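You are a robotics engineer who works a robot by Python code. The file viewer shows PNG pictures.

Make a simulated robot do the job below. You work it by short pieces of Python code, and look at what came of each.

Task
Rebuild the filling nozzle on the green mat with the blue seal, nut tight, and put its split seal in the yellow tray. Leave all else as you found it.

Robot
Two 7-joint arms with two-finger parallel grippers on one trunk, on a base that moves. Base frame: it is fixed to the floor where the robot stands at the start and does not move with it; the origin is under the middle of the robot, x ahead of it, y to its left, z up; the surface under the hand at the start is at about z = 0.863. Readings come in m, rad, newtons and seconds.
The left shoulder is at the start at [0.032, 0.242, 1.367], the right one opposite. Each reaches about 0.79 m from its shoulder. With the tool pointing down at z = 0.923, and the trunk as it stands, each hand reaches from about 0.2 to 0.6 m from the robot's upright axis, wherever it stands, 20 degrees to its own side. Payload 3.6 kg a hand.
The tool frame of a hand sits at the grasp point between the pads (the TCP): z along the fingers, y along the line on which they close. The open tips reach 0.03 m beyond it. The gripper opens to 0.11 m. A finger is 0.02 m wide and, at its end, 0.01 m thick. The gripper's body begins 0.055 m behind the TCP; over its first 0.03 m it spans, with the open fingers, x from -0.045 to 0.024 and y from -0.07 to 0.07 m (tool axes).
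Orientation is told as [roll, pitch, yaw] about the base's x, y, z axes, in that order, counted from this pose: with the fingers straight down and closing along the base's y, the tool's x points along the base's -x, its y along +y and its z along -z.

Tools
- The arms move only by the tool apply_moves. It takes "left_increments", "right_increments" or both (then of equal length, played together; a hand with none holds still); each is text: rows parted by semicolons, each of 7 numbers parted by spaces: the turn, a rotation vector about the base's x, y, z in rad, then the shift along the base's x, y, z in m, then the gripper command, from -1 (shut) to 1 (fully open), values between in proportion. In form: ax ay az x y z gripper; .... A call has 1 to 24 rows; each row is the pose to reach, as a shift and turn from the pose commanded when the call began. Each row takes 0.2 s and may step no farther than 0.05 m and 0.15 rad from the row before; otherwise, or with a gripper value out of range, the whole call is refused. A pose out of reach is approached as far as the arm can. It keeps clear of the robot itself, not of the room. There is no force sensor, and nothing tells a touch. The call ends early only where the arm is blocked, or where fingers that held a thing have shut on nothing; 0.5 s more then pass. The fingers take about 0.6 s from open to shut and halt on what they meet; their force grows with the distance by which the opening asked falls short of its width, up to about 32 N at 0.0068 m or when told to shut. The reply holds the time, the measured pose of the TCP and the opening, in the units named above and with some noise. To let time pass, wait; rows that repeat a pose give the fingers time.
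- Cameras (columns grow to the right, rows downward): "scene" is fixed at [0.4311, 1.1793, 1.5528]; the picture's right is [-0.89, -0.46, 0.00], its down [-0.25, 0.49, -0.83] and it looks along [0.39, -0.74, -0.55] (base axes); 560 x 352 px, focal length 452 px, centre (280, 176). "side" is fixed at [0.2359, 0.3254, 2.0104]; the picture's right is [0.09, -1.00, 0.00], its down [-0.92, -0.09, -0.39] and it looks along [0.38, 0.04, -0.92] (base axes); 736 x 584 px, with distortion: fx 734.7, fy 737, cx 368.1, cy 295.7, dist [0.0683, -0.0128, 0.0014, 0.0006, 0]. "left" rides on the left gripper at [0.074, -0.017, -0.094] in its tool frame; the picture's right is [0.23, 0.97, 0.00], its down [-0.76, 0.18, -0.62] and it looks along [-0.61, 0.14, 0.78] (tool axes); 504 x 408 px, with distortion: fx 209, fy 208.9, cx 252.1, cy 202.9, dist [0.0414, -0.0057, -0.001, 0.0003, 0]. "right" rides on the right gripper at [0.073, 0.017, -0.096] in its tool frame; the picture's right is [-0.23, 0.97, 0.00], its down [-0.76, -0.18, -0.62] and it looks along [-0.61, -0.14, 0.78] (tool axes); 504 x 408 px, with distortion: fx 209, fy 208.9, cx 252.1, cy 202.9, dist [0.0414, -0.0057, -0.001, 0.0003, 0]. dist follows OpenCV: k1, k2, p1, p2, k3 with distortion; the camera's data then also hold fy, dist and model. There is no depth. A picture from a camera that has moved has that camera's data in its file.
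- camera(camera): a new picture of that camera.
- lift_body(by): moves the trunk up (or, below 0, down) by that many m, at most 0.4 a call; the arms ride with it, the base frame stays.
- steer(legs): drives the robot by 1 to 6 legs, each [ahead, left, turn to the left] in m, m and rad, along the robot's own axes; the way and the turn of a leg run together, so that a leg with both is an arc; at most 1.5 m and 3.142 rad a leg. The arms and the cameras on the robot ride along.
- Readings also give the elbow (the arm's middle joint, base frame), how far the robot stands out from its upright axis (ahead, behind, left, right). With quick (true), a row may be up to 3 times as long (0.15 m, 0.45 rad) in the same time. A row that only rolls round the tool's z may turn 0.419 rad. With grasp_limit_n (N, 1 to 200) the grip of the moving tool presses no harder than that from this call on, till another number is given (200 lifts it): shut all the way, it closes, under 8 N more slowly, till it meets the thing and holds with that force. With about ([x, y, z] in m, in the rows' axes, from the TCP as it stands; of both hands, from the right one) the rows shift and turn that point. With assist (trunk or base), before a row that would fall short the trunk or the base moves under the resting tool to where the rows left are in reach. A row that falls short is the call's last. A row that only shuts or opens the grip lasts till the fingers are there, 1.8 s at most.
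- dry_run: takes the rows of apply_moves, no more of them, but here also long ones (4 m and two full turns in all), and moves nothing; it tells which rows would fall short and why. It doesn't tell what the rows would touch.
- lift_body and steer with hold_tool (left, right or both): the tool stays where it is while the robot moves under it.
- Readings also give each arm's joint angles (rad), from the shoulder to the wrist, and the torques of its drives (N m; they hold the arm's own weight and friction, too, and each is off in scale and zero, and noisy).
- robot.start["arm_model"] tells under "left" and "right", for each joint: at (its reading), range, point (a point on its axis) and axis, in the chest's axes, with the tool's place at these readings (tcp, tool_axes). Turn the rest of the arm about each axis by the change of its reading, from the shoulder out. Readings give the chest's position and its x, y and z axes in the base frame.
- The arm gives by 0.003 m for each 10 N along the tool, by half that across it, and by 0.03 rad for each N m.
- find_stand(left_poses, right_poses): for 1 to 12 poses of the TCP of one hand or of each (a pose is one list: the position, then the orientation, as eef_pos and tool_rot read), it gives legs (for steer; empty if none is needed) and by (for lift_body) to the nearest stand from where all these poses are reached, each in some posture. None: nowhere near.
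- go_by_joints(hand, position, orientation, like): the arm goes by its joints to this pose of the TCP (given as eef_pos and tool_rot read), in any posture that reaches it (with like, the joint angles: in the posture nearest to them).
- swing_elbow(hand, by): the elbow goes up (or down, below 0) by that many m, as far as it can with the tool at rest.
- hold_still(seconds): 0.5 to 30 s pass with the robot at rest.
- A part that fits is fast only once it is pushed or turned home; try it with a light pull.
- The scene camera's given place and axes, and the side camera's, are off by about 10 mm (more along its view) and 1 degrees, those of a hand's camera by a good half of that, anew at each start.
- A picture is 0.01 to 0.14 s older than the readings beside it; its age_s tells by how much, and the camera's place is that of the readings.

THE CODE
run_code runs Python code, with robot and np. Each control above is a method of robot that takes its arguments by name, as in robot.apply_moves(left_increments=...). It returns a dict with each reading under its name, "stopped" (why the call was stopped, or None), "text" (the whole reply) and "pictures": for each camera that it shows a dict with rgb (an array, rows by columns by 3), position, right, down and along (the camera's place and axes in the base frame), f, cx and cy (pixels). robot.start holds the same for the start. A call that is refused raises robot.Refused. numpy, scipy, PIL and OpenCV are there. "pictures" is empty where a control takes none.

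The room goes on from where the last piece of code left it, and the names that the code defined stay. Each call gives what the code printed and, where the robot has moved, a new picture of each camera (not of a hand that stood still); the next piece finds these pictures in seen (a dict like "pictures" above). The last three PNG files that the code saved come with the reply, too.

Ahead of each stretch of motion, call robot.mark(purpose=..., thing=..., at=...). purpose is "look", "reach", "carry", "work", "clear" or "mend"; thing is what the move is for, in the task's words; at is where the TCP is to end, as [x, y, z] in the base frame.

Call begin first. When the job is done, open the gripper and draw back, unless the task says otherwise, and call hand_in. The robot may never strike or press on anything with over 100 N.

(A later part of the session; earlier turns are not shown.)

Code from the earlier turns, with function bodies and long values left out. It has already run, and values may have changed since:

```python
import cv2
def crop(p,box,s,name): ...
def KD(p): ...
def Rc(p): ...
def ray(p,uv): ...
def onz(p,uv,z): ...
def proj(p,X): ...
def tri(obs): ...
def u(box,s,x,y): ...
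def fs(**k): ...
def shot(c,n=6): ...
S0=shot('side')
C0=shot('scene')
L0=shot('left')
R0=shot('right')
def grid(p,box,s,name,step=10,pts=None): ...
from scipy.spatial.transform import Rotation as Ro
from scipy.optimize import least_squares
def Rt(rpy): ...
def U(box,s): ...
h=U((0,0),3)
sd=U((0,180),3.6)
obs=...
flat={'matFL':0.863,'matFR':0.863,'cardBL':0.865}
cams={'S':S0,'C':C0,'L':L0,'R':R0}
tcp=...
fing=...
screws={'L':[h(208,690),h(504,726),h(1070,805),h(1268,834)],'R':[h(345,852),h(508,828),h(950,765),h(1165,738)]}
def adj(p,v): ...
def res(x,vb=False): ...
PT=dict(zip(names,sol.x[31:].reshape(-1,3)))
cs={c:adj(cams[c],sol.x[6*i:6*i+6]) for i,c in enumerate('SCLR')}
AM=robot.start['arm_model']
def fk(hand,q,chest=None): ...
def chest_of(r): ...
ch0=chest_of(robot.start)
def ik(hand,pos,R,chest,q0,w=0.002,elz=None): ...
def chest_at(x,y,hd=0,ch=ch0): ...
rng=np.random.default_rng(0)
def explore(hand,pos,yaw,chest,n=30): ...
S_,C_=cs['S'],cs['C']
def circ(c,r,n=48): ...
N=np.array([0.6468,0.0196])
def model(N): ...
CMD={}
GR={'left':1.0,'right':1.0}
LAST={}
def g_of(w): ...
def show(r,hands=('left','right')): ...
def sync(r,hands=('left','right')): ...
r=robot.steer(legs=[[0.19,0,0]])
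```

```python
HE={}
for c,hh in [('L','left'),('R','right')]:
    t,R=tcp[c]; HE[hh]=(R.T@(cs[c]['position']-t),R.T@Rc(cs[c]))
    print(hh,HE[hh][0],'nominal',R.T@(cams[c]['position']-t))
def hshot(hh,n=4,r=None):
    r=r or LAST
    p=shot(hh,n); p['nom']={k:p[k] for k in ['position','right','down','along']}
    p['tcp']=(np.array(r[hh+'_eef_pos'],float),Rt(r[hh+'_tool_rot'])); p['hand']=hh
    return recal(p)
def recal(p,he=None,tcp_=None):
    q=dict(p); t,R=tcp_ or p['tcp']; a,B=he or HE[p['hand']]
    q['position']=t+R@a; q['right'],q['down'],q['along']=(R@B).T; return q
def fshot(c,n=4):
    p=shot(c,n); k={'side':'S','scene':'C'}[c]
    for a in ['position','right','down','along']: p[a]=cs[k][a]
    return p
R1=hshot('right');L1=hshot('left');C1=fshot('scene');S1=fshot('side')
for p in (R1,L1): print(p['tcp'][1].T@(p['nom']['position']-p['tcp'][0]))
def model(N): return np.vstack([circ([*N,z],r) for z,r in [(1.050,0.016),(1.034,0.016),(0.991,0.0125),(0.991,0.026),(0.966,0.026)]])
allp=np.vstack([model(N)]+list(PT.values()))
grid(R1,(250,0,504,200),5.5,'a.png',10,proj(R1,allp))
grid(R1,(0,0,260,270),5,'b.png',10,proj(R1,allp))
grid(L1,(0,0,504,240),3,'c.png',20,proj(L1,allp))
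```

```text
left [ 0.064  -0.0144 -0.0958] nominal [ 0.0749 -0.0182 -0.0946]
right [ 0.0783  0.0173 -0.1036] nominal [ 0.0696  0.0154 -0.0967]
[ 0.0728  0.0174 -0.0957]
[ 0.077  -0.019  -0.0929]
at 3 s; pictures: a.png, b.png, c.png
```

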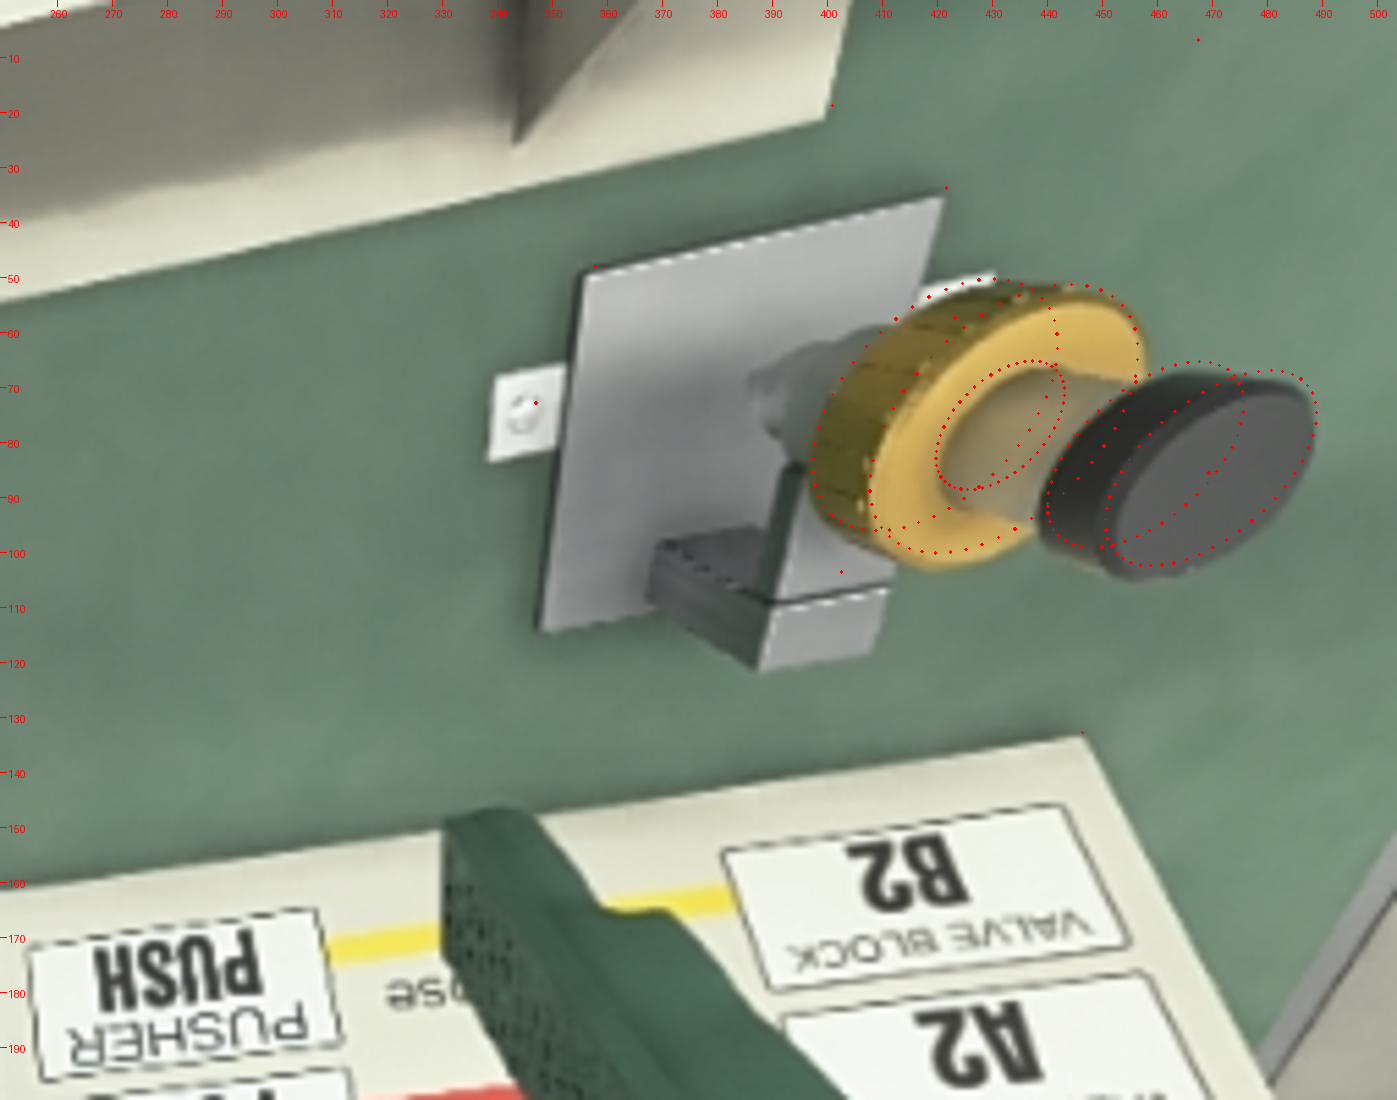

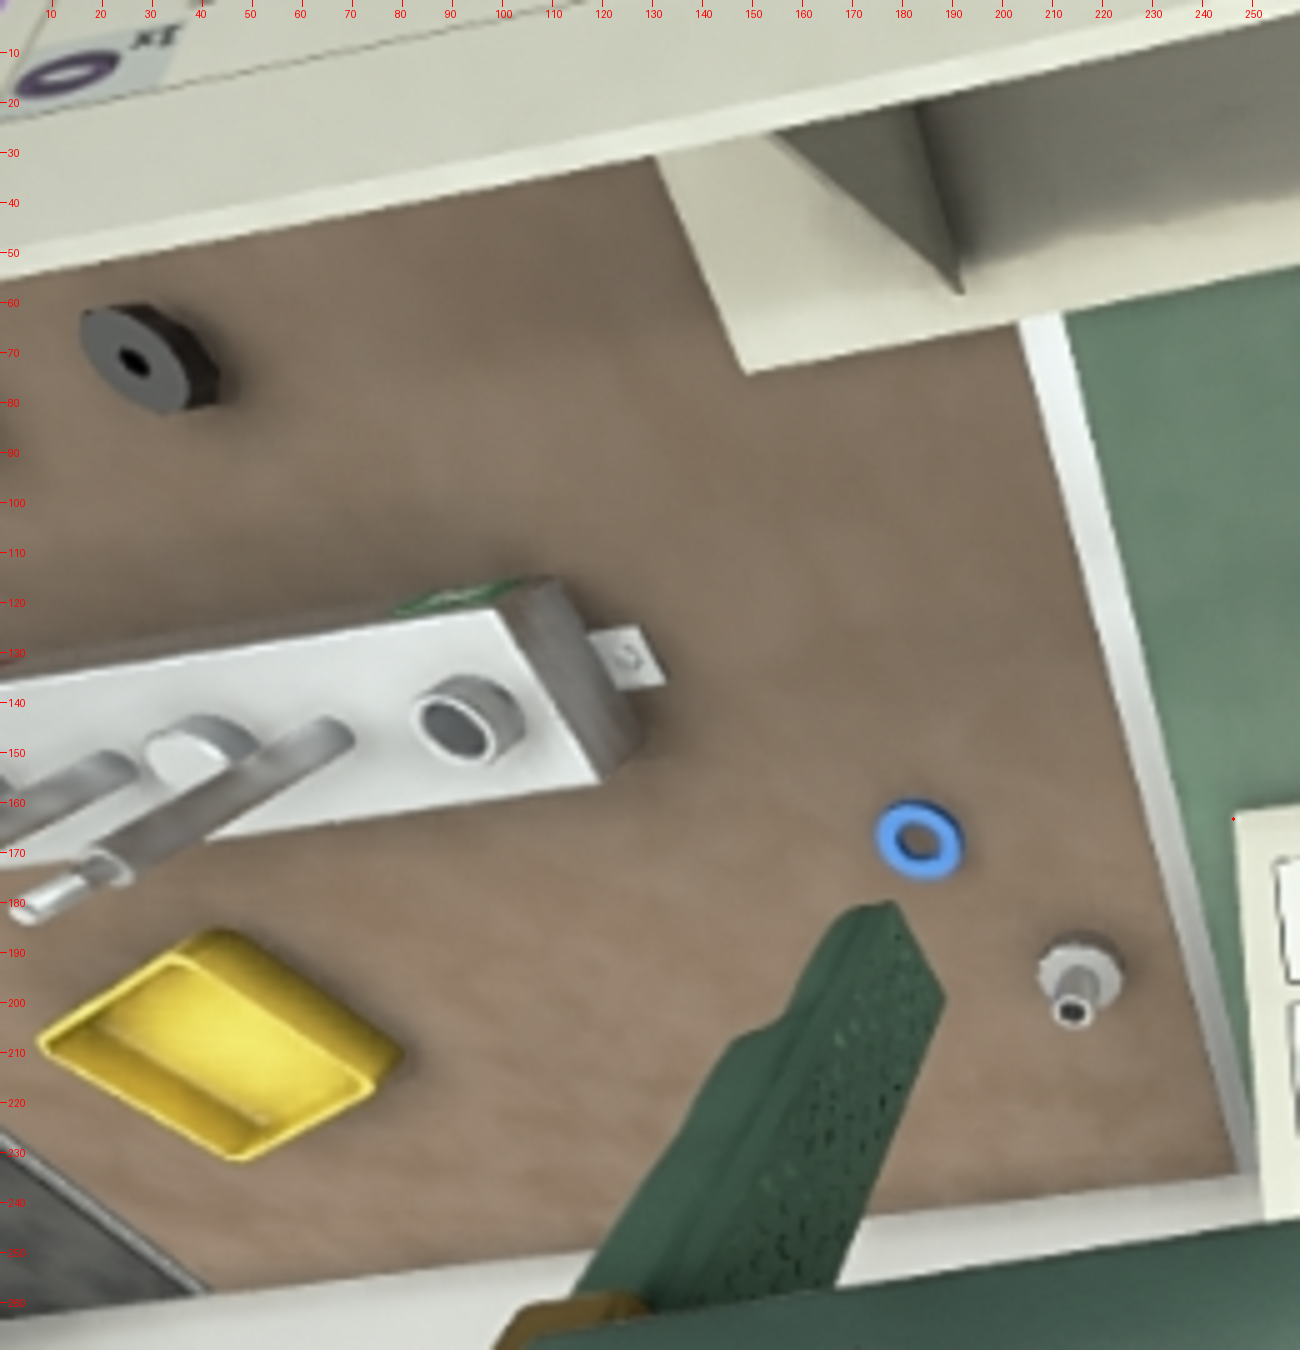

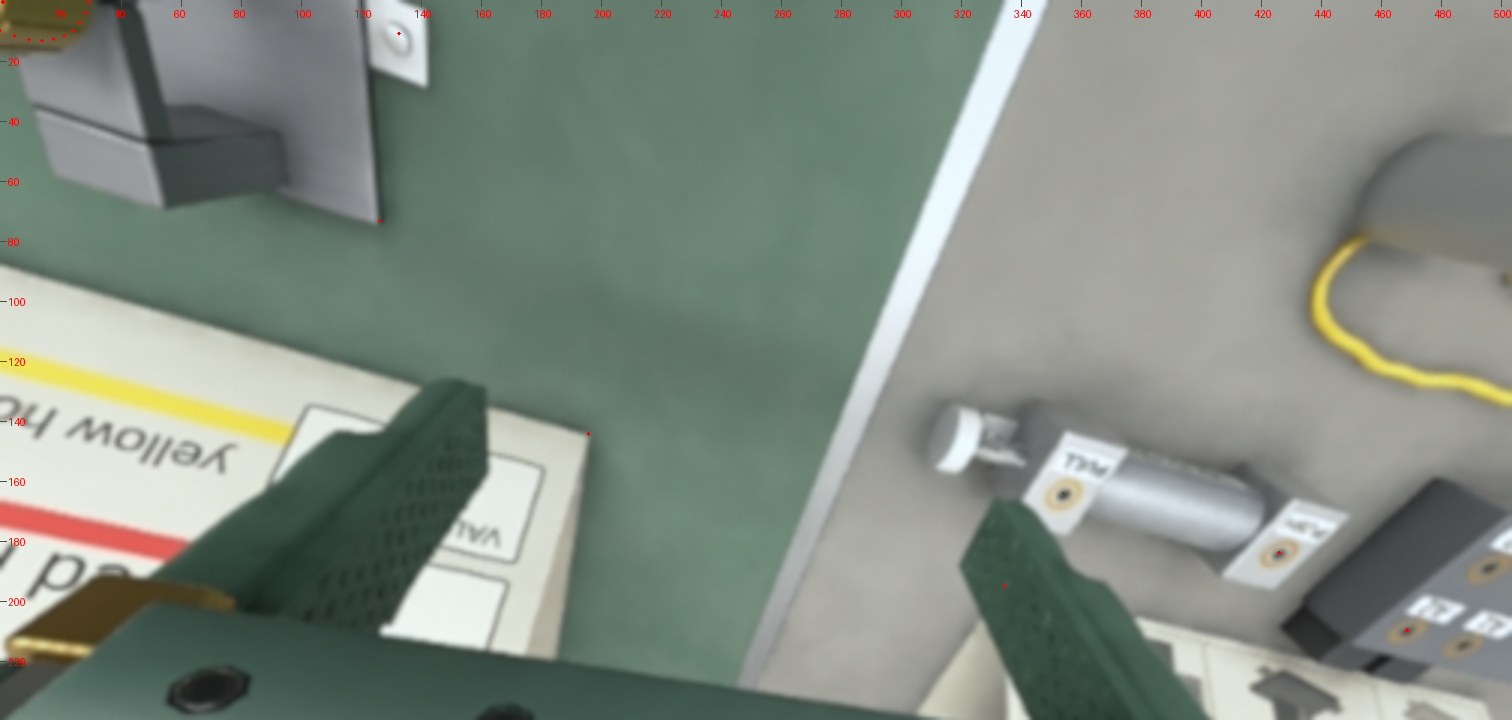

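```python
L0['tcp']=tcp['L'];L0['hand']='left';R0['tcp']=tcp['R'];R0['hand']='right'
V={'S':S0,'C':C0,'L':L0,'R':R0,'L1':L1,'R1':R1}
ra=U((250,0),5.5); rb_=U((0,0),5)
obs.pop('cardTL',None)
def add(v,d):
    for n,uv in d.items(): obs.setdefault(n,{})[v]=uv
add('R1',{'knob':ra(1212,482),'plFL':ra(944,198),'plFR':ra(586,276),'tabR':ra(523,413),'cardBL':ra(824,120),'tpBL':ra(1085,735),'tpBR':rb_(1234,812),
 'blue':rb_(918,841),'stud1':rb_(26,912),'trayA':rb_(38,1042),'knurl':rb_(135,362),'barb':rb_(1073,1011)})
add('R',{'stud1':h(283,773),'trayA':h(200,764),'knurl':h(308,507)})
add('C',{'blue':U((360,95),12)(425,103)})
obs.pop('barb')
add('L1',{'tabL':h(396,39),'plBL':h(379,223),'tpBL':h(589,435),'pull':h(1064,495),'push':h(1279,554),'A2':h(1406,632),'B1':h(1545,575)})
obs['B1'].pop('L1')
NOM={'left':(np.array([0.074,-0.017,-0.094]),tcp['L'][1].T@Rc(L0)),'right':(np.array([0.073,0.017,-0.096]),tcp['R'][1].T@Rc(R0))}
def fproj(p,pos,R,X):
    c=(np.atleast_2d(X)-pos)@R; x=c[:,0]/c[:,2]; y=c[:,1]/c[:,2]; k=p.get('dist',np.zeros(5)); r2=x*x+y*y
    s=1+k[0]*r2+k[1]*r2*r2
    return np.c_[p['f']*(x*s+2*k[2]*x*y+k[3]*(r2+2*x*x))+p['cx'],p.get('fy',p['f'])*(y*s+k[2]*(r2+2*y*y)+2*k[3]*x*y)+p['cy']]
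def BA(vb=True):
    global PT
    names=[n for n in obs if len(obs[n])>1]; hv=[v for v in V if 'hand' in V[v]]
    cur={v:(recal(V[v]) if v in hv else cs[v]) for v in V}
    X0=np.array([PT[n] if n in PT else tri([(cur[c],uv) for c,uv in obs[n].items()])[0] for n in names])
    idx={v:([i for i,n in enumerate(names) if v in obs[n]],np.array([obs[n][v] for n in names if v in obs[n]])) for v in V}
    RS={'S':Rc(S0),'C':Rc(C0)}; n0=31+6*len(hv)
    rv=lambda a:cv2.Rodrigues(a)[0]
    def unpack(x):
        po={c:(V[c]['position']+x[6*i:6*i+3],rv(x[6*i+3:6*i+6])@RS[c]) for i,c in enumerate('SC')}
        he={hh:(NOM[hh][0]+x[12+6*i:15+6*i],rv(x[15+6*i:18+6*i])@NOM[hh][1]) for i,hh in enumerate(['left','right'])}
        for j,v in enumerate(hv):
            d=x[31+6*j:37+6*j]; t,R=V[v]['tcp']; t=t+d[:3]; R=rv(d[3:])@R; a,B=he[V[v]['hand']]; po[v]=(t+R@a,R@B)
        return po,he
    def res(x,vb=False):
        po,he=unpack(x); g=x[24:31]; X=x[n0:].reshape(-1,3)
        r=[x[:24]/np.repeat([.008,.012,.008,.012,.005,.007,.005,.007],3),x[31:n0]/np.tile(np.repeat([.0005,.0012],3),len(hv))]
        for v in V:
            if not idx[v][0]: continue
            e=fproj(V[v],*po[v],X[idx[v][0]])-idx[v][1]; r.append(e.ravel()/0.5)
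            if vb:
                for i,ee in zip(idx[v][0],e):
                    if np.abs(ee).max()>0.9: print('  big',names[i],v,ee)
        r.append([(X[i][2]-flat[n])/0.003 for i,n in enumerate(names) if n in flat])
        r.append([(g[0]-0.01)/0.002,(g[1]-0.055)/0.0005,(g[2]-0.03)/0.001])
        for c,hh in [('L','left'),('R','right')]:
            e=fproj(V[c],*he[hh],np.array([[a*g[0],b*g[1],g[2]] for (a,b),_ in fing[c]]))-np.array([uv for _,uv in fing[c]]); r.append(e.ravel()/0.7)
            e2=fproj(V[c],*he[hh],np.array([[g[3],y,g[4]] for y in [-g[5],-g[6],g[6],g[5]]]))-np.array(screws[c]); r.append(e2.ravel()/0.7)
            if vb: print('  fing',c,np.abs(e).max().round(2),np.abs(e2).max().round(2))
        return np.concatenate(r)
    s=least_squares(res,np.r_[np.zeros(24),0.009,0.055,0.03,0.022,-0.062,0.045,0.025,np.zeros(6*len(hv)),X0.ravel()],loss='soft_l1',x_scale=0.01)
    res(s.x,vb); po,he=unpack(s.x); HE.update(he); PT.update(dict(zip(names,s.x[n0:].reshape(-1,3))))
    for v in V:
        q=dict(V[v]); q['position']=po[v][0]; q['right'],q['down'],q['along']=po[v][1].T; cs[v]=q
    if vb: print(s.x[:24].reshape(4,6),s.x[24:31]); print(dict(zip(hv,(s.x[31:n0].reshape(-1,6)*1000).round(1).tolist())))
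BA()
for n in ['knob','plFL','plFR','plBL','tabL','tabR','cardBL','matFL','matFR','blue','stud1','trayA','knurl']: print(n,PT[n])
zt=PT['trayA'][2]
print('tray',[onz(cs['R1'],rb_(*q),zt) for q in [(38,1042),(178,950),(375,1085),(238,1163)]])
print('barb',onz(cs['R1'],rb_(1080,978),0.88),'pump',[onz(cs['R1'],rb_(*q),0.90) for q in [(497,610),(600,782)]])
print('card top',[onz(cs['R1'],rb_(*q),1.121) for q in [(0,283),(1290,14)]])
```

```text
big tabR C [-0.9794 -0.0073]
  big blue C [1.4502 0.4216]
  big tpBR R [ 0.057  -2.3245]
  fing L 0.97 0.32
  fing R 0.37 0.29
[[ 0.0018  0.0068 -0.001  -0.0081 -0.0075 -0.0061]
 [-0.0044  0.0047  0.0023 -0.0066 -0.012  -0.0117]
 [-0.0095  0.0025 -0.0018 -0.0151 -0.0036 -0.0008]
 [ 0.0057  0.0004 -0.0077 -0.002   0.0015 -0.0014]] [ 0.009   0.0551  0.0298  0.0222 -0.0623  0.0455  0.0249]
{'L': [0.1, -0.1, 0.1, 0.2, -0.1, -0.3], 'R': [0.2, -0.0, 0.1, -0.0, -0.3, -0.4], 'L1': [-0.2, 0.0, -0.0, 0.0, 0.2, -0.1], 'R1': [-0.1, 0.0, -0.1, 0.1, 0.1, 0.5]}
knob [0.6479 0.0197 1.0514]
plFL [0.6177 0.0702 0.8662]
plFR [ 0.6115 -0.0274  0.8662]
plBL [0.7202 0.0644 0.8653]
tabL [0.6522 0.0808 0.8643]
tabR [ 0.6439 -0.0425  0.8636]
cardBL [0.5911 0.0351 0.8626]
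matFL [0.4029 0.3275 0.8576]
matFR [ 0.3661 -0.2538  0.8636]
blue [ 0.7499 -0.4022  0.8685]
stud1 [ 0.6406 -0.5883  1.0312]
trayA [ 0.7517 -0.8626  0.8876]
knurl [ 0.52   -0.5773  0.8751]
tray [array([ 0.7515, -0.8623,  0.8876]), array([ 0.7196, -0.7515,  0.8876]), array([ 0.8125, -0.7274,  0.8876]), array([ 0.8457, -0.8395,  0.8876])]
barb [ 0.8332 -0.3503  0.88  ] pump [array([ 0.612 , -0.4962,  0.9   ]), array([ 0.6808, -0.502 ,  0.9   ])]
card top [array([ 0.5266, -0.3658,  1.121 ]), array([ 0.5378, -0.1844,  1.121 ])]
at 3 s; pictures: none, as the robot has not moved
```

```python
from scipy.special import comb
def bez(pts,n=200):
    pts=np.array(pts,float); k=len(pts)-1; t=np.linspace(0,1,n)[:,None]
    return sum(comb(k,i)*t**i*(1-t)**(k-i)*pts[i] for i in range(k+1))
def fillet(pts,rad=0.05):
    pts=[np.array(p,float) for p in pts]; out=[pts[0][None]]
    for a,b,c in zip(pts,pts[1:],pts[2:]):
        la,lc=np.linalg.norm(a-b),np.linalg.norm(c-b)
        out.append(bez([b+(a-b)/la*min(rad,la/2),b,b+(c-b)/lc*min(rad,lc/2)],20))
    out.append(pts[-1][None]); return np.vstack(out)
def plan(hh,way,rpy=None,w=None,step=0.04,rstep=0.13,rad=0.05,n=None,rwin=(0,1),gwin=(0,1),start=None,ease=0.6):
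    p0,R0_,g0=start or (*CMD[hh],GR[hh])
    way=[way] if np.ndim(way)==1 else way
    c=fillet([p0]+list(way),rad); s=np.r_[0,np.cumsum(np.linalg.norm(np.diff(c,axis=0),axis=1))]
    R1_=R0_ if rpy is None else (Rt(rpy) if np.ndim(rpy)==1 else rpy); rv=Ro.from_matrix(R1_@R0_.T).as_rotvec()
    g1=g0 if w is None else g_of(w)
    win=lambda f,a:np.clip((f-a[0])/(a[1]-a[0]),0,1)
    for m in range(n or 1,80):
        t=np.arange(0,m+1)/m; f=(1-ease)*t+ease*(1-np.cos(np.pi*t))/2
        if np.diff(f).max()*s[-1]<=step and np.diff(win(f,rwin)).max()*np.linalg.norm(rv)<=rstep: break
    return [(np.array([np.interp(a*s[-1],s,c[:,i]) for i in range(3)]),Ro.from_rotvec(rv*win(a,rwin)).as_matrix()@R0_,g0+(g1-g0)*win(a,gwin)) for a in f[1:]]
def rows(hh,seq):
    p0,R0_=CMD[hh]
    return '; '.join(' '.join('%.5f'%v for v in [*Ro.from_matrix(R@R0_.T).as_rotvec(),*(p-p0),g]) for p,R,g in seq)
def dry(hh,seq): print(robot.dry_run(**{hh+'_increments':rows(hh,seq)})['text'])
def run(hh,seq,**kw):
    assert len(seq)<=24,len(seq)
    r=robot.apply_moves(**{hh+'_increments':rows(hh,seq)},**kw)
    CMD[hh]=(seq[-1][0].copy(),seq[-1][1].copy()); GR[hh]=seq[-1][2]
    print(len(seq),'rows'); show(r,(hh,))
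    if r['stopped']: print(r['text']); raise RuntimeError('stopped')
    return r
def grip(hh,w,start=None):
    p,R,g=start or (*CMD[hh],GR[hh]); return [(p.copy(),R.copy(),g_of(w))]
N=np.array([0.648,0.0197])
seq=plan('right',[[*N,1.175],[*N,1.10]],[0,0,-0.3],w=0.06,rad=0.1)
dry('right',seq+plan('right',[[*N,1.065]],start=seq[-1])+[(np.array([*N,1.23]),seq[-1][1],0)])
robot.mark(purpose='reach',thing='nozzle needle',at=[*N,1.066])
r=run('right',seq)
R2=hshot('right'); grid(R2,(140,40,380,260),5,'a.png',10,proj(R2,model(N)))
```

```text
every row is in reach
10 rows
t 5.6 stopped None base [0.1899, 0.0049, -0.002] chest [0.1993, 0.0005, 1.3695]
  right [0.6478, 0.0193, 1.1008] [0.0, 0.0, -0.296] open 0.0598 elbow [0.5274, -0.2432, 1.32]
    q [1.454, 0.096, -1.611, 1.333, -2.264, 1.789, -2.159] tau [15.04, 0.19, 5.95, 0.84, -0.05, 0.11, -0.1]
    err mm [-0.2 -0.4  0.8] rot [-0.    -0.     0.004]
at 6 s; pictures: scene, right, side, a.png
```

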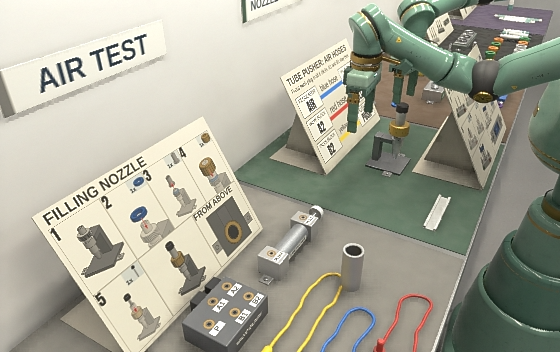

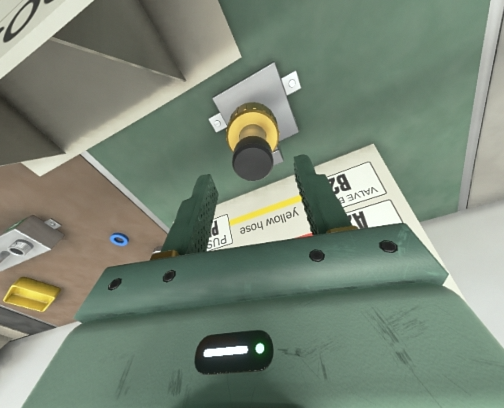

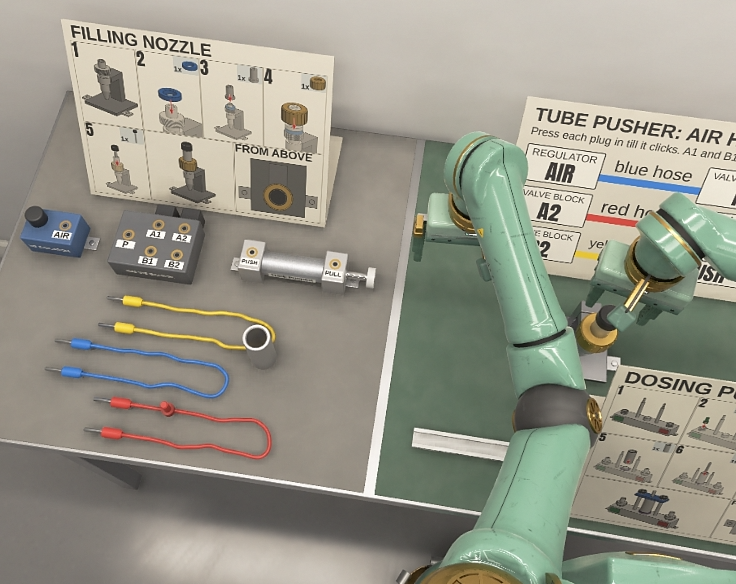

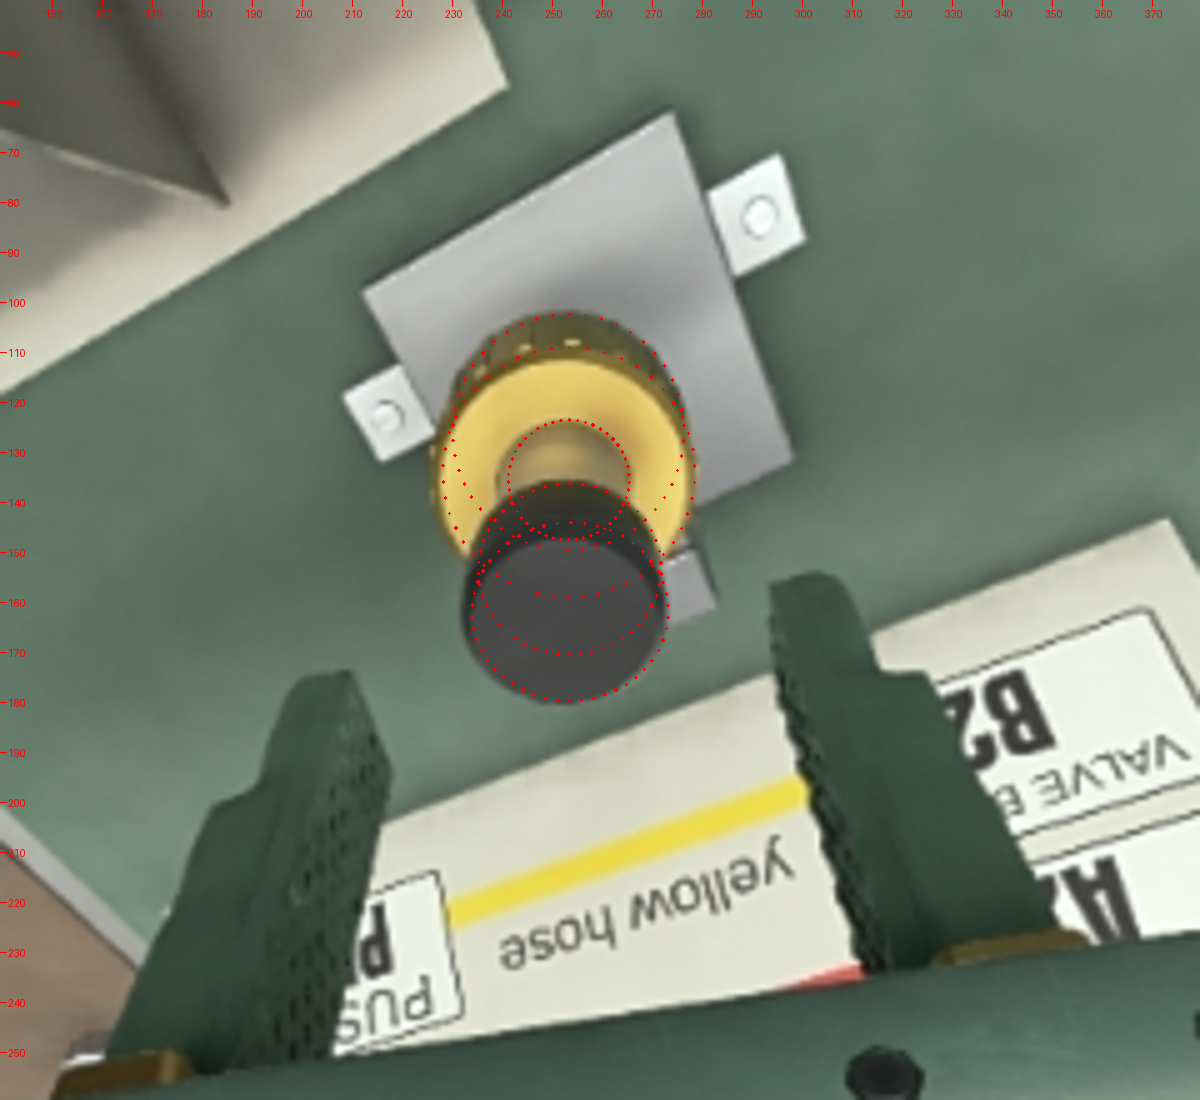

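```python
V['R2']=R2; k=U((140,40),5)
add('R2',{'knob':k(566,621),'plFL':k(672,112),'plFR':k(363,293),'plBL':k(794,459),'tabL':k(760,216),'tabR':k(387,416),'cardBL':k(509,87),'tpBL':k(1169,518)})
obs['blue'].pop('C'); obs['tpBR'].pop('R')
def blob(p,box,fn):
    a=p['rgb'][box[1]:box[3],box[0]:box[2]].astype(float); m=fn(a[...,0],a[...,1],a[...,2]); ys,xs=np.nonzero(m); return xs.mean()+box[0],ys.mean()+box[1]
isb=lambda r,g,b:(b>r+40)&(b>g+15)
add('R2',{'blue':blob(R2,(100,225,140,255),isb)}); add('R1',{'blue':blob(R1,(165,150,200,185),isb)})
BA()
for n in ['knob','plFL','plFR','plBL','tabL','tabR','cardBL','matFL','matFR','blue']: print(n,PT[n])
print((PT['tabL']+PT['tabR'])/2)
N=PT['knob'][:2].copy()
def model(N): return np.vstack([circ([*N,z],r) for z,r in [(1.0515,0.016),(1.0355,0.016),(0.9915,0.013),(0.9915,0.0255),(0.9655,0.0255)]])
grid(R2,(210,90,300,190),10,'a.png',10,proj(cs['R2'],model(N)))
grid(R1,(380,40,500,120),10,'b.png',10,proj(cs['R1'],model(N)))
```

```text
fing L 1.11 0.28
  fing R 0.42 0.29
[[ 0.0025  0.0066 -0.0009 -0.0082 -0.0066 -0.006 ]
 [-0.005   0.0037  0.0028 -0.0063 -0.0113 -0.0108]
 [-0.0095  0.0025 -0.002  -0.0147 -0.0028 -0.0007]
 [ 0.0059  0.0004 -0.0078 -0.0022  0.0013 -0.0014]] [ 0.009   0.0552  0.0299  0.0222 -0.0624  0.0455  0.025 ]
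{'L': [0.1, -0.1, 0.1, 0.1, -0.1, -0.2], 'R': [0.2, -0.0, 0.2, -0.1, -0.6, -0.2], 'L1': [-0.3, 0.0, -0.0, -0.0, 0.3, -0.2], 'R1': [-0.3, -0.1, -0.3, -0.2, 0.8, 0.1], 'R2': [0.2, 0.2, 0.0, 0.2, -0.4, 0.1]}
knob [0.6477 0.0195 1.0517]
plFL [0.6172 0.07   0.8664]
plFR [ 0.611  -0.0275  0.8665]
plBL [0.7199 0.064  0.8651]
tabL [0.6515 0.0809 0.8649]
tabR [ 0.6434 -0.0427  0.8639]
cardBL [0.5909 0.0349 0.8628]
matFL [0.4026 0.3272 0.8581]
matFR [ 0.3662 -0.2538  0.8639]
blue [ 0.7492 -0.4031  0.8647]
[0.6475 0.0191 0.8644]
at 6 s; pictures: a.png, b.png
```

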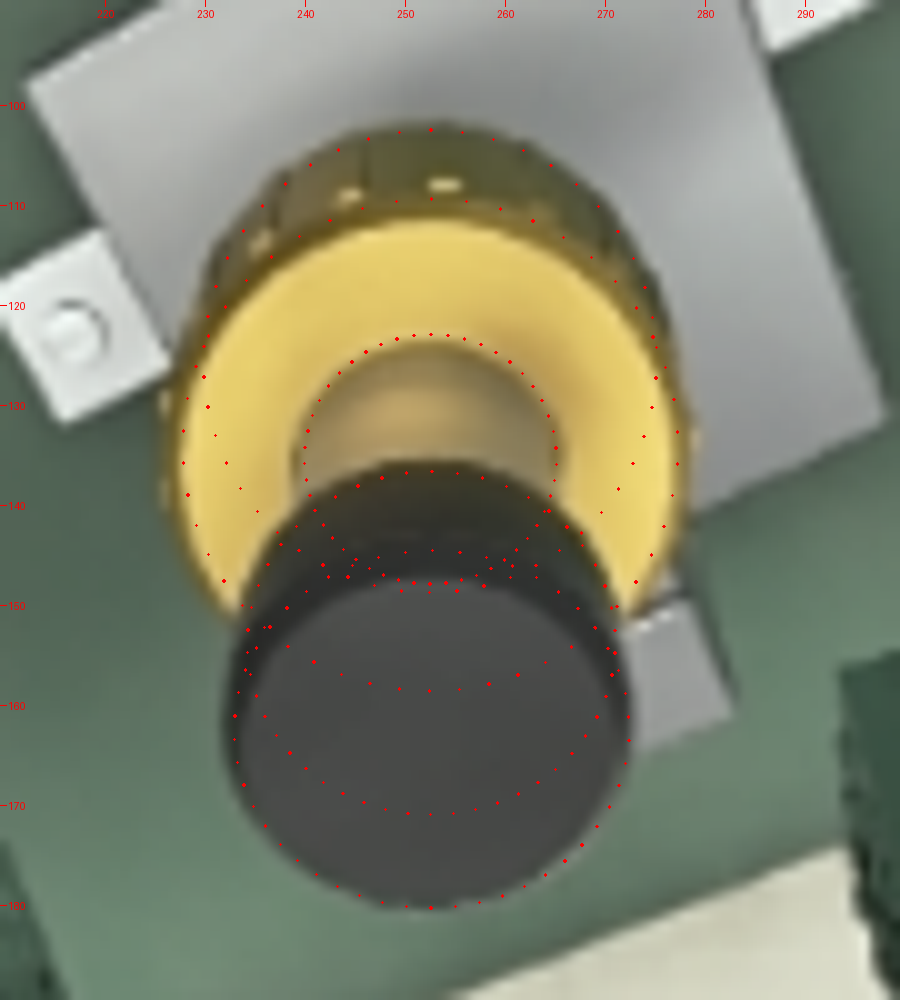

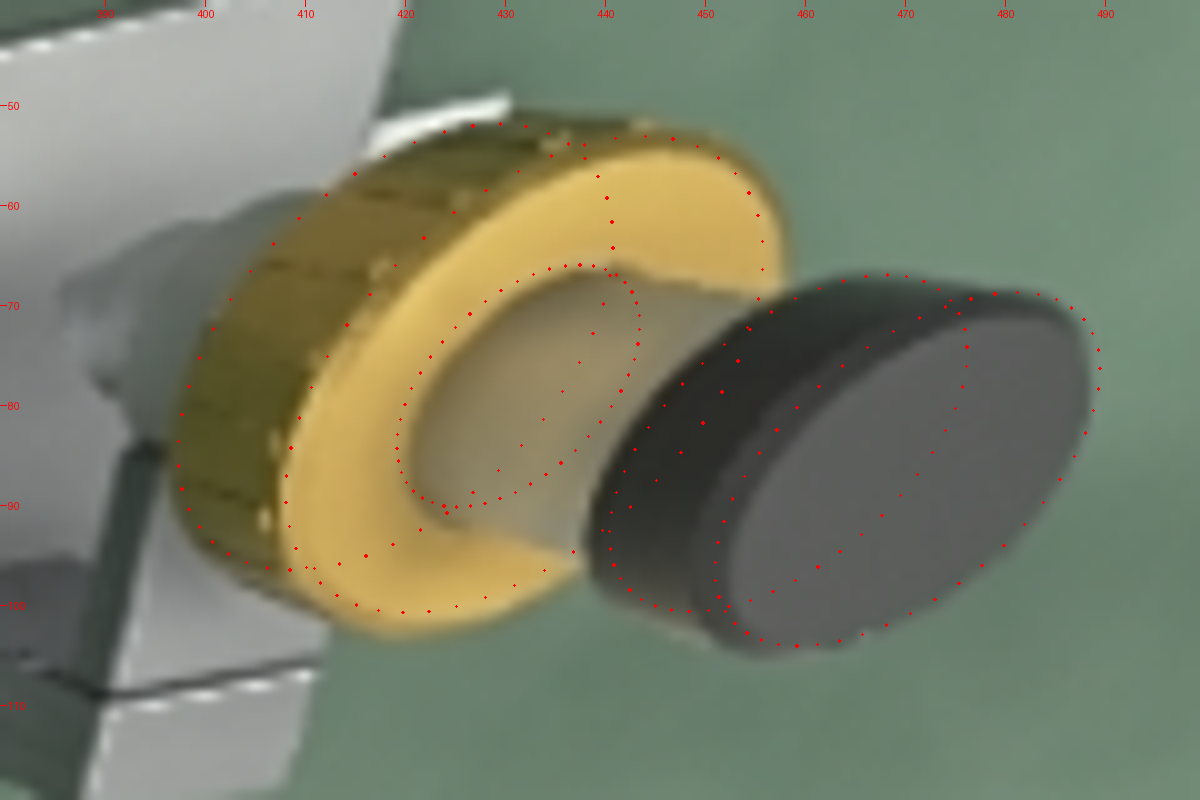

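```python
N=np.array([0.6477,0.0195])
seq=plan('right',[*N,1.060],step=0.02); seq+=grip('right',0,seq[-1])
r=run('right',seq)
NEEDLE={'cmd':CMD['right'],'meas':(r['right_eef_pos'],r['right_tool_rot'])}
R3=hshot('right'); grid(R3,(140,40,380,260),4,'a.png',10,proj(R3,model(N)))
```

```text
4 rows
t 7.3 stopped None base [0.1899, 0.0049, -0.002] chest [0.2, -0.0, 1.3677]
  right [0.6486, 0.019, 1.0593] [-0.002, 0.0, -0.294] open 0.0323 elbow [0.5236, -0.2362, 1.2942]
    q [1.372, 0.082, -1.62, 1.285, -2.309, 1.735, -2.157] tau [14.87, -0.23, 5.84, 1.4, 0.12, 0.03, -0.07]
    err mm [ 0.9 -0.5 -0.7] rot [-0.002  0.001  0.006]
at 7 s; pictures: scene, right, side, a.png
```

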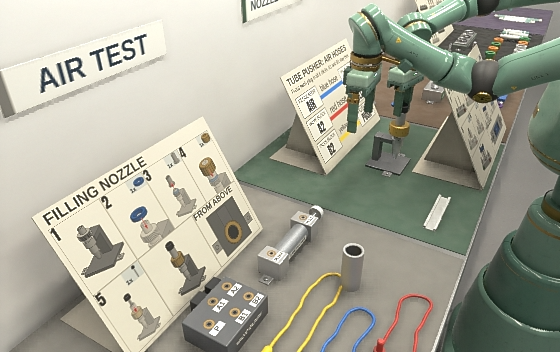

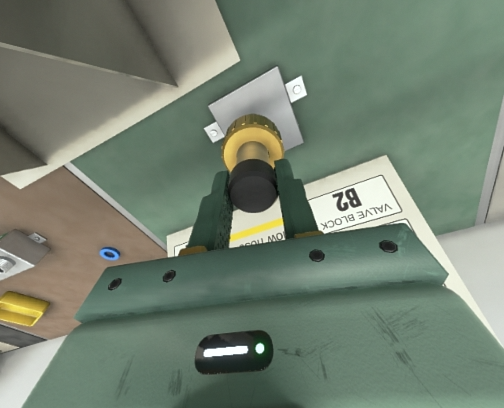

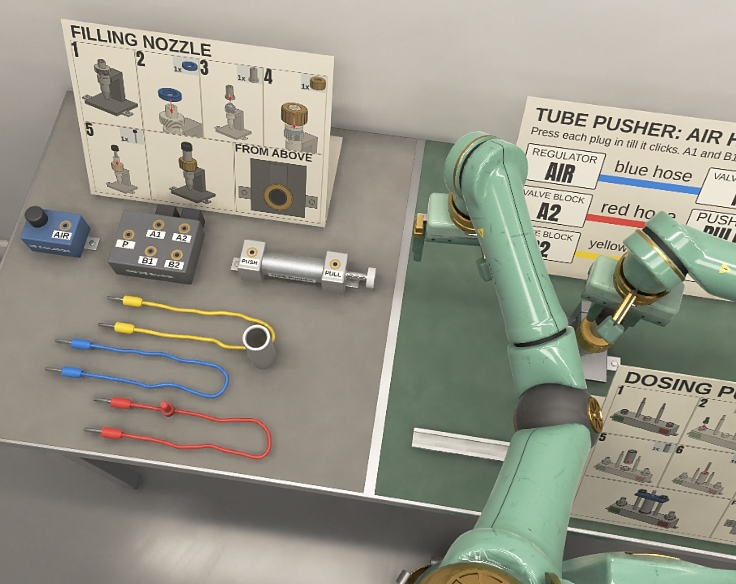

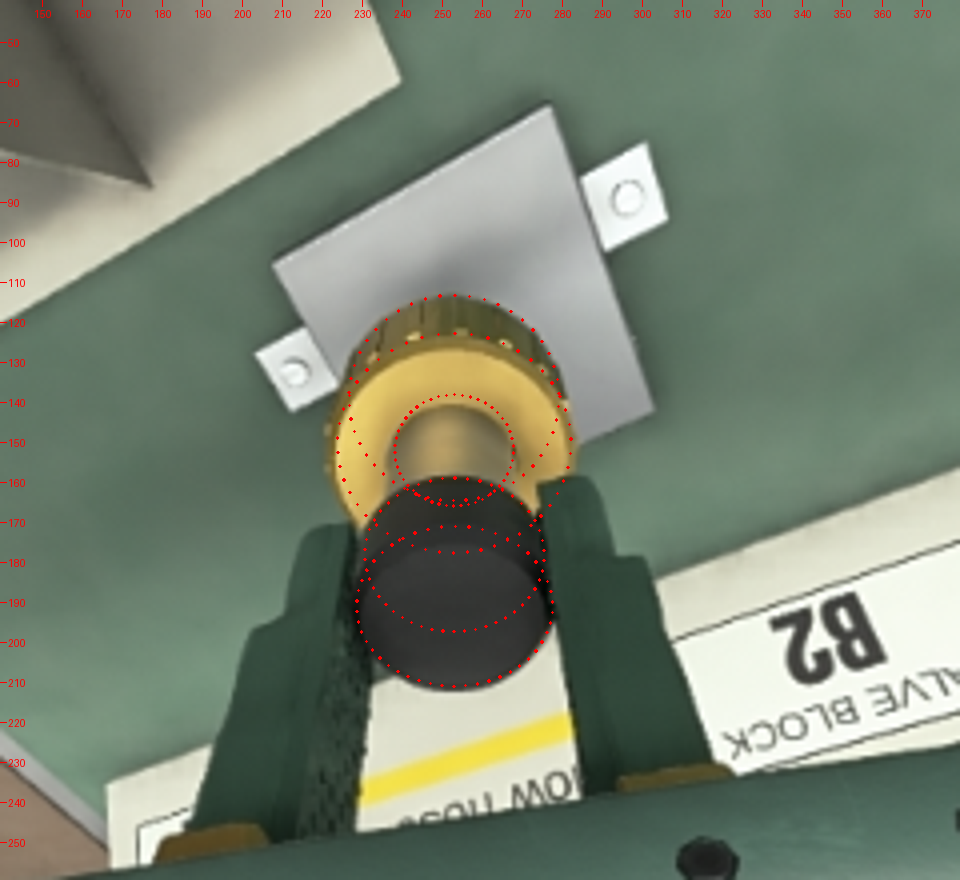

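```python
robot.mark(purpose='work',thing='nozzle needle',at=[*N,1.20])
seq=plan('right',[*N,1.20],step=0.025,ease=0.9)
r=run('right',seq)
R4=hshot('right'); C4=fshot('scene'); grid(R4,(190,60,320,220),6,'a.png',10)
grid(C4,(350,10,460,180),6,'b.png',10,proj(C4,[[*N,z] for z in np.arange(1.0,1.2,0.02)]))
```

```text
9 rows
t 9.6 stopped None base [0.1899, 0.0049, -0.002] chest [0.2, -0.0, 1.3678]
  right [0.6478, 0.0188, 1.2008] [-0.002, 0.001, -0.294] open 0.0323 elbow [0.5353, -0.2467, 1.3802]
    q [1.644, 0.108, -1.546, 1.372, -2.18, 1.963, -2.225] tau [16.21, 0.41, 5.99, 0.18, 0.08, 0.08, -0.04]
    err mm [ 0.1 -0.7  0.8] rot [-0.002  0.002  0.006]
at 10 s; pictures: scene, right, side, a.png, b.png
```

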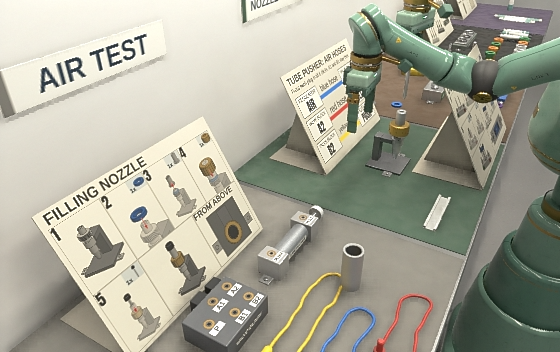

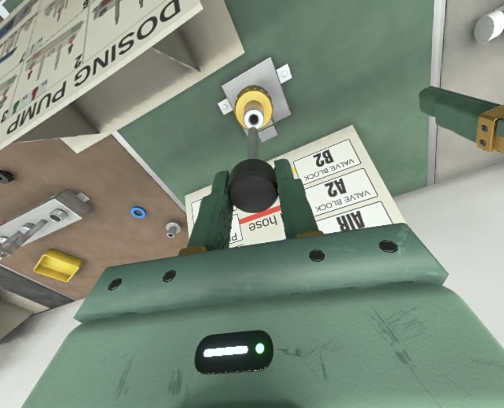

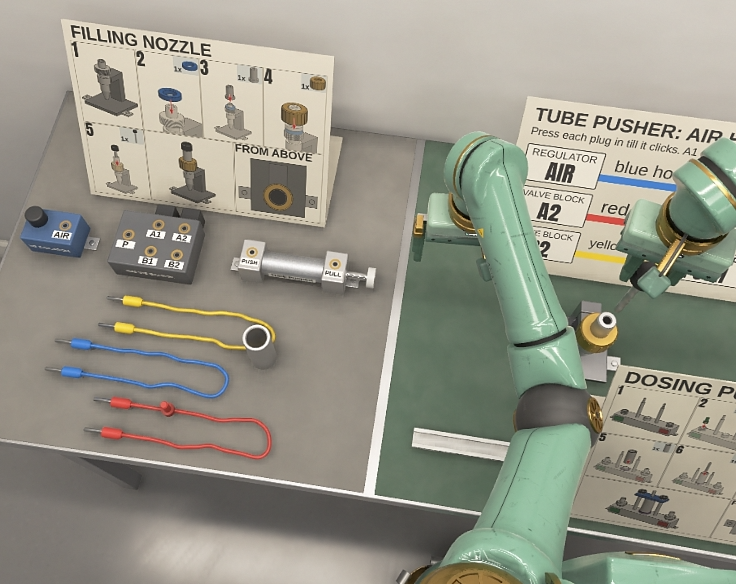

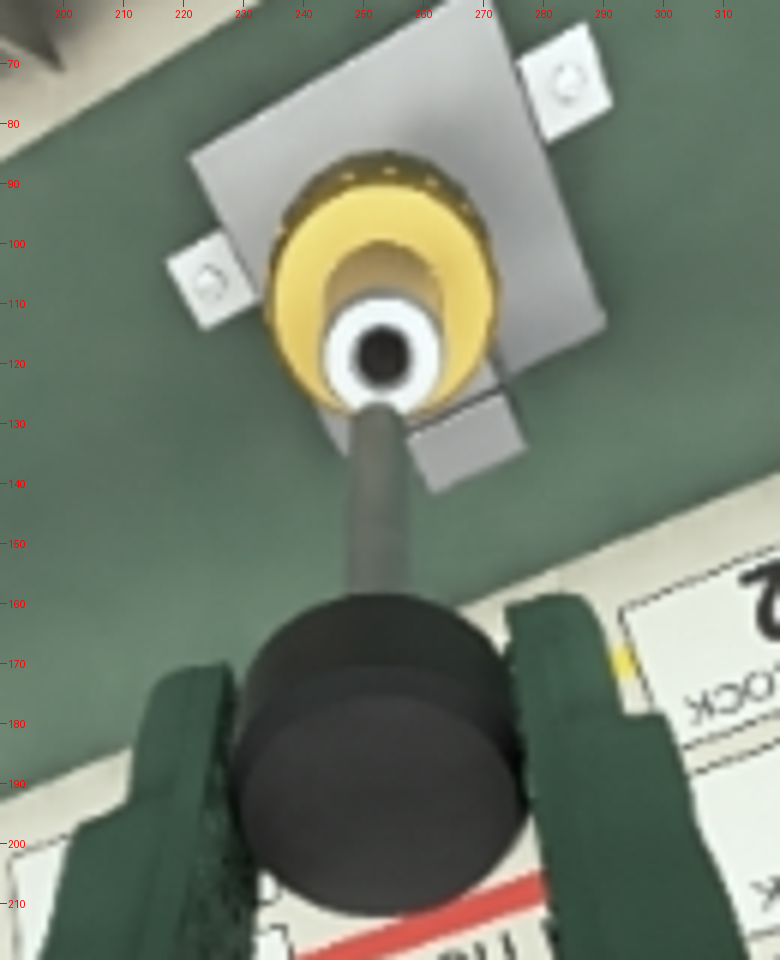

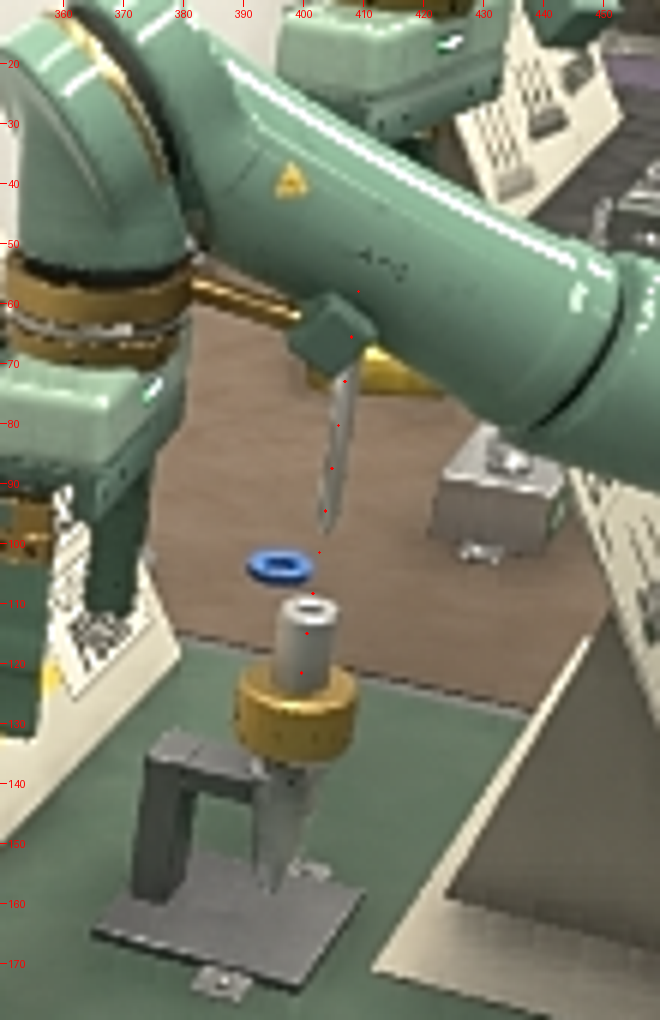

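```python
V['R4']=R4; k=U((190,60),6)
add('R4',{'plFR':k(189,157),'plBL':k(607,324),'tabL':k(567,83),'tabR':k(210,282),'slv':k(383,355),'blue':blob(R4,(120,198,155,228),isb)})
add('C',{'slv':U((350,10),6)(310,608),'blue':blob(C4,(385,98,403,108),isb)})
PARK=[0.62,-0.28,1.28]
seq=plan('right',PARK,[0,0,0.0],step=0.045)
robot.mark(purpose='carry',thing='nozzle needle',at=PARK)
r=run('right',seq)
ch=chest_of(r); qL=np.array(r['left_joint angles'])
for elz in [1.25,1.3,1.35,1.39]:
    q=np.array([1.4,0.1,-1.7,1.1,2.0,-1.5,-2.5])
    for pos,yw in [([*N,1.085],-230),([*N,1.0],-230),([*N,1.0],-45),([0.62,0.19,0.897],-60)]:
        if yw==-45: q[6]+=3.2
        q,e,pts=ik('left',np.array(pos),Rt([0,0,np.radians(yw)]),ch,q,elz=elz if pos[2]>1.05 else None); print(elz,pos[2],yw,q.round(2),round(e,4),pts[3])
```

```text
10 rows
t 12.1 stopped None base [0.1899, 0.0049, -0.002] chest [0.2, -0.0003, 1.3676]
  right [0.6195, -0.2804, 1.2806] [0.001, 0.0, -0.003] open 0.0323 elbow [0.4117, -0.4774, 1.4299]
    q [1.932, 0.953, -1.667, 1.817, -2.053, 2.084, -2.978] tau [12.58, -1.03, 5.73, -1.18, -0.12, 0.2, -0.14]
    err mm [-0.5 -0.4  0.6] rot [ 0.001 -0.    -0.003]
1.25 1.085 -230 [ 1.23  0.2  -1.35  1.43  1.87 -2.04 -2.16] 0.0 [0.512  0.2748 1.2603]
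1.25 1.0 -230 [ 1.09  0.16 -1.38  1.29  1.64 -1.85 -2.33] 0.0 [0.4939 0.2632 1.2177]
1.25 1.0 -45 [ 1.09  0.16 -1.38  1.29  1.64 -1.85  0.89] 0.0 [0.4939 0.2632 1.2178]
1.25 0.897 -60 [ 0.88  0.57 -1.38  1.43  1.43 -1.52  0.29] 0.0 [0.4306 0.3853 1.1858]
1.3 1.085 -230 [ 1.4   0.21 -1.59  1.43  1.94 -1.8  -2.23] 0.0 [0.524  0.2796 1.3044]
1.3 1.0 -230 [ 1.25  0.17 -1.62  1.29  1.75 -1.64 -2.36] 0.0 [0.5113 0.2662 1.2561]
1.3 1.0 -45 [ 1.25  0.17 -1.62  1.29  1.75 -1.64  0.87] 0.0 [0.5114 0.2661 1.2563]
1.3 0.897 -60 [ 1.05  0.58 -1.66  1.43  1.51 -1.34  0.3 ] 0.0 [0.4544 0.387  1.2195]
1.35 1.085 -230 [ 1.57  0.19 -1.82  1.43  2.03 -1.56 -2.31] 0.0 [0.5305 0.2736 1.3491]
1.35 1.0 -230 [ 1.4   0.14 -1.87  1.29  1.87 -1.43 -2.4 ] 0.0 [0.524  0.2589 1.2958]
1.35 1.0 -45 [ 1.4   0.14 -1.87  1.29  1.87 -1.43  0.82] 0.0 [0.5241 0.2588 1.2962]
1.35 0.897 -60 [ 1.23  0.54 -1.94  1.43  1.59 -1.15  0.31] 0.0 [0.4771 0.3788 1.2536]
1.39 1.085 -230 [ 1.7   0.15 -2.01  1.43  2.12 -1.38 -2.39] 0.0 [0.5316 0.261  1.3845]
1.39 1.0 -230 [ 1.52  0.09 -2.06  1.29  1.98 -1.26 -2.46] 0.0 [0.5301 0.2455 1.3275]
1.39 1.0 -45 [ 1.52  0.09 -2.07  1.29  1.98 -1.25  0.77] 0.0 [0.5302 0.2452 1.3281]
1.39 0.897 -60 [ 1.36  0.48 -2.17  1.43  1.67 -0.99  0.3 ] 0.0 [0.4945 0.3643 1.2812]
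at 12 s; pictures: scene, right, side
```

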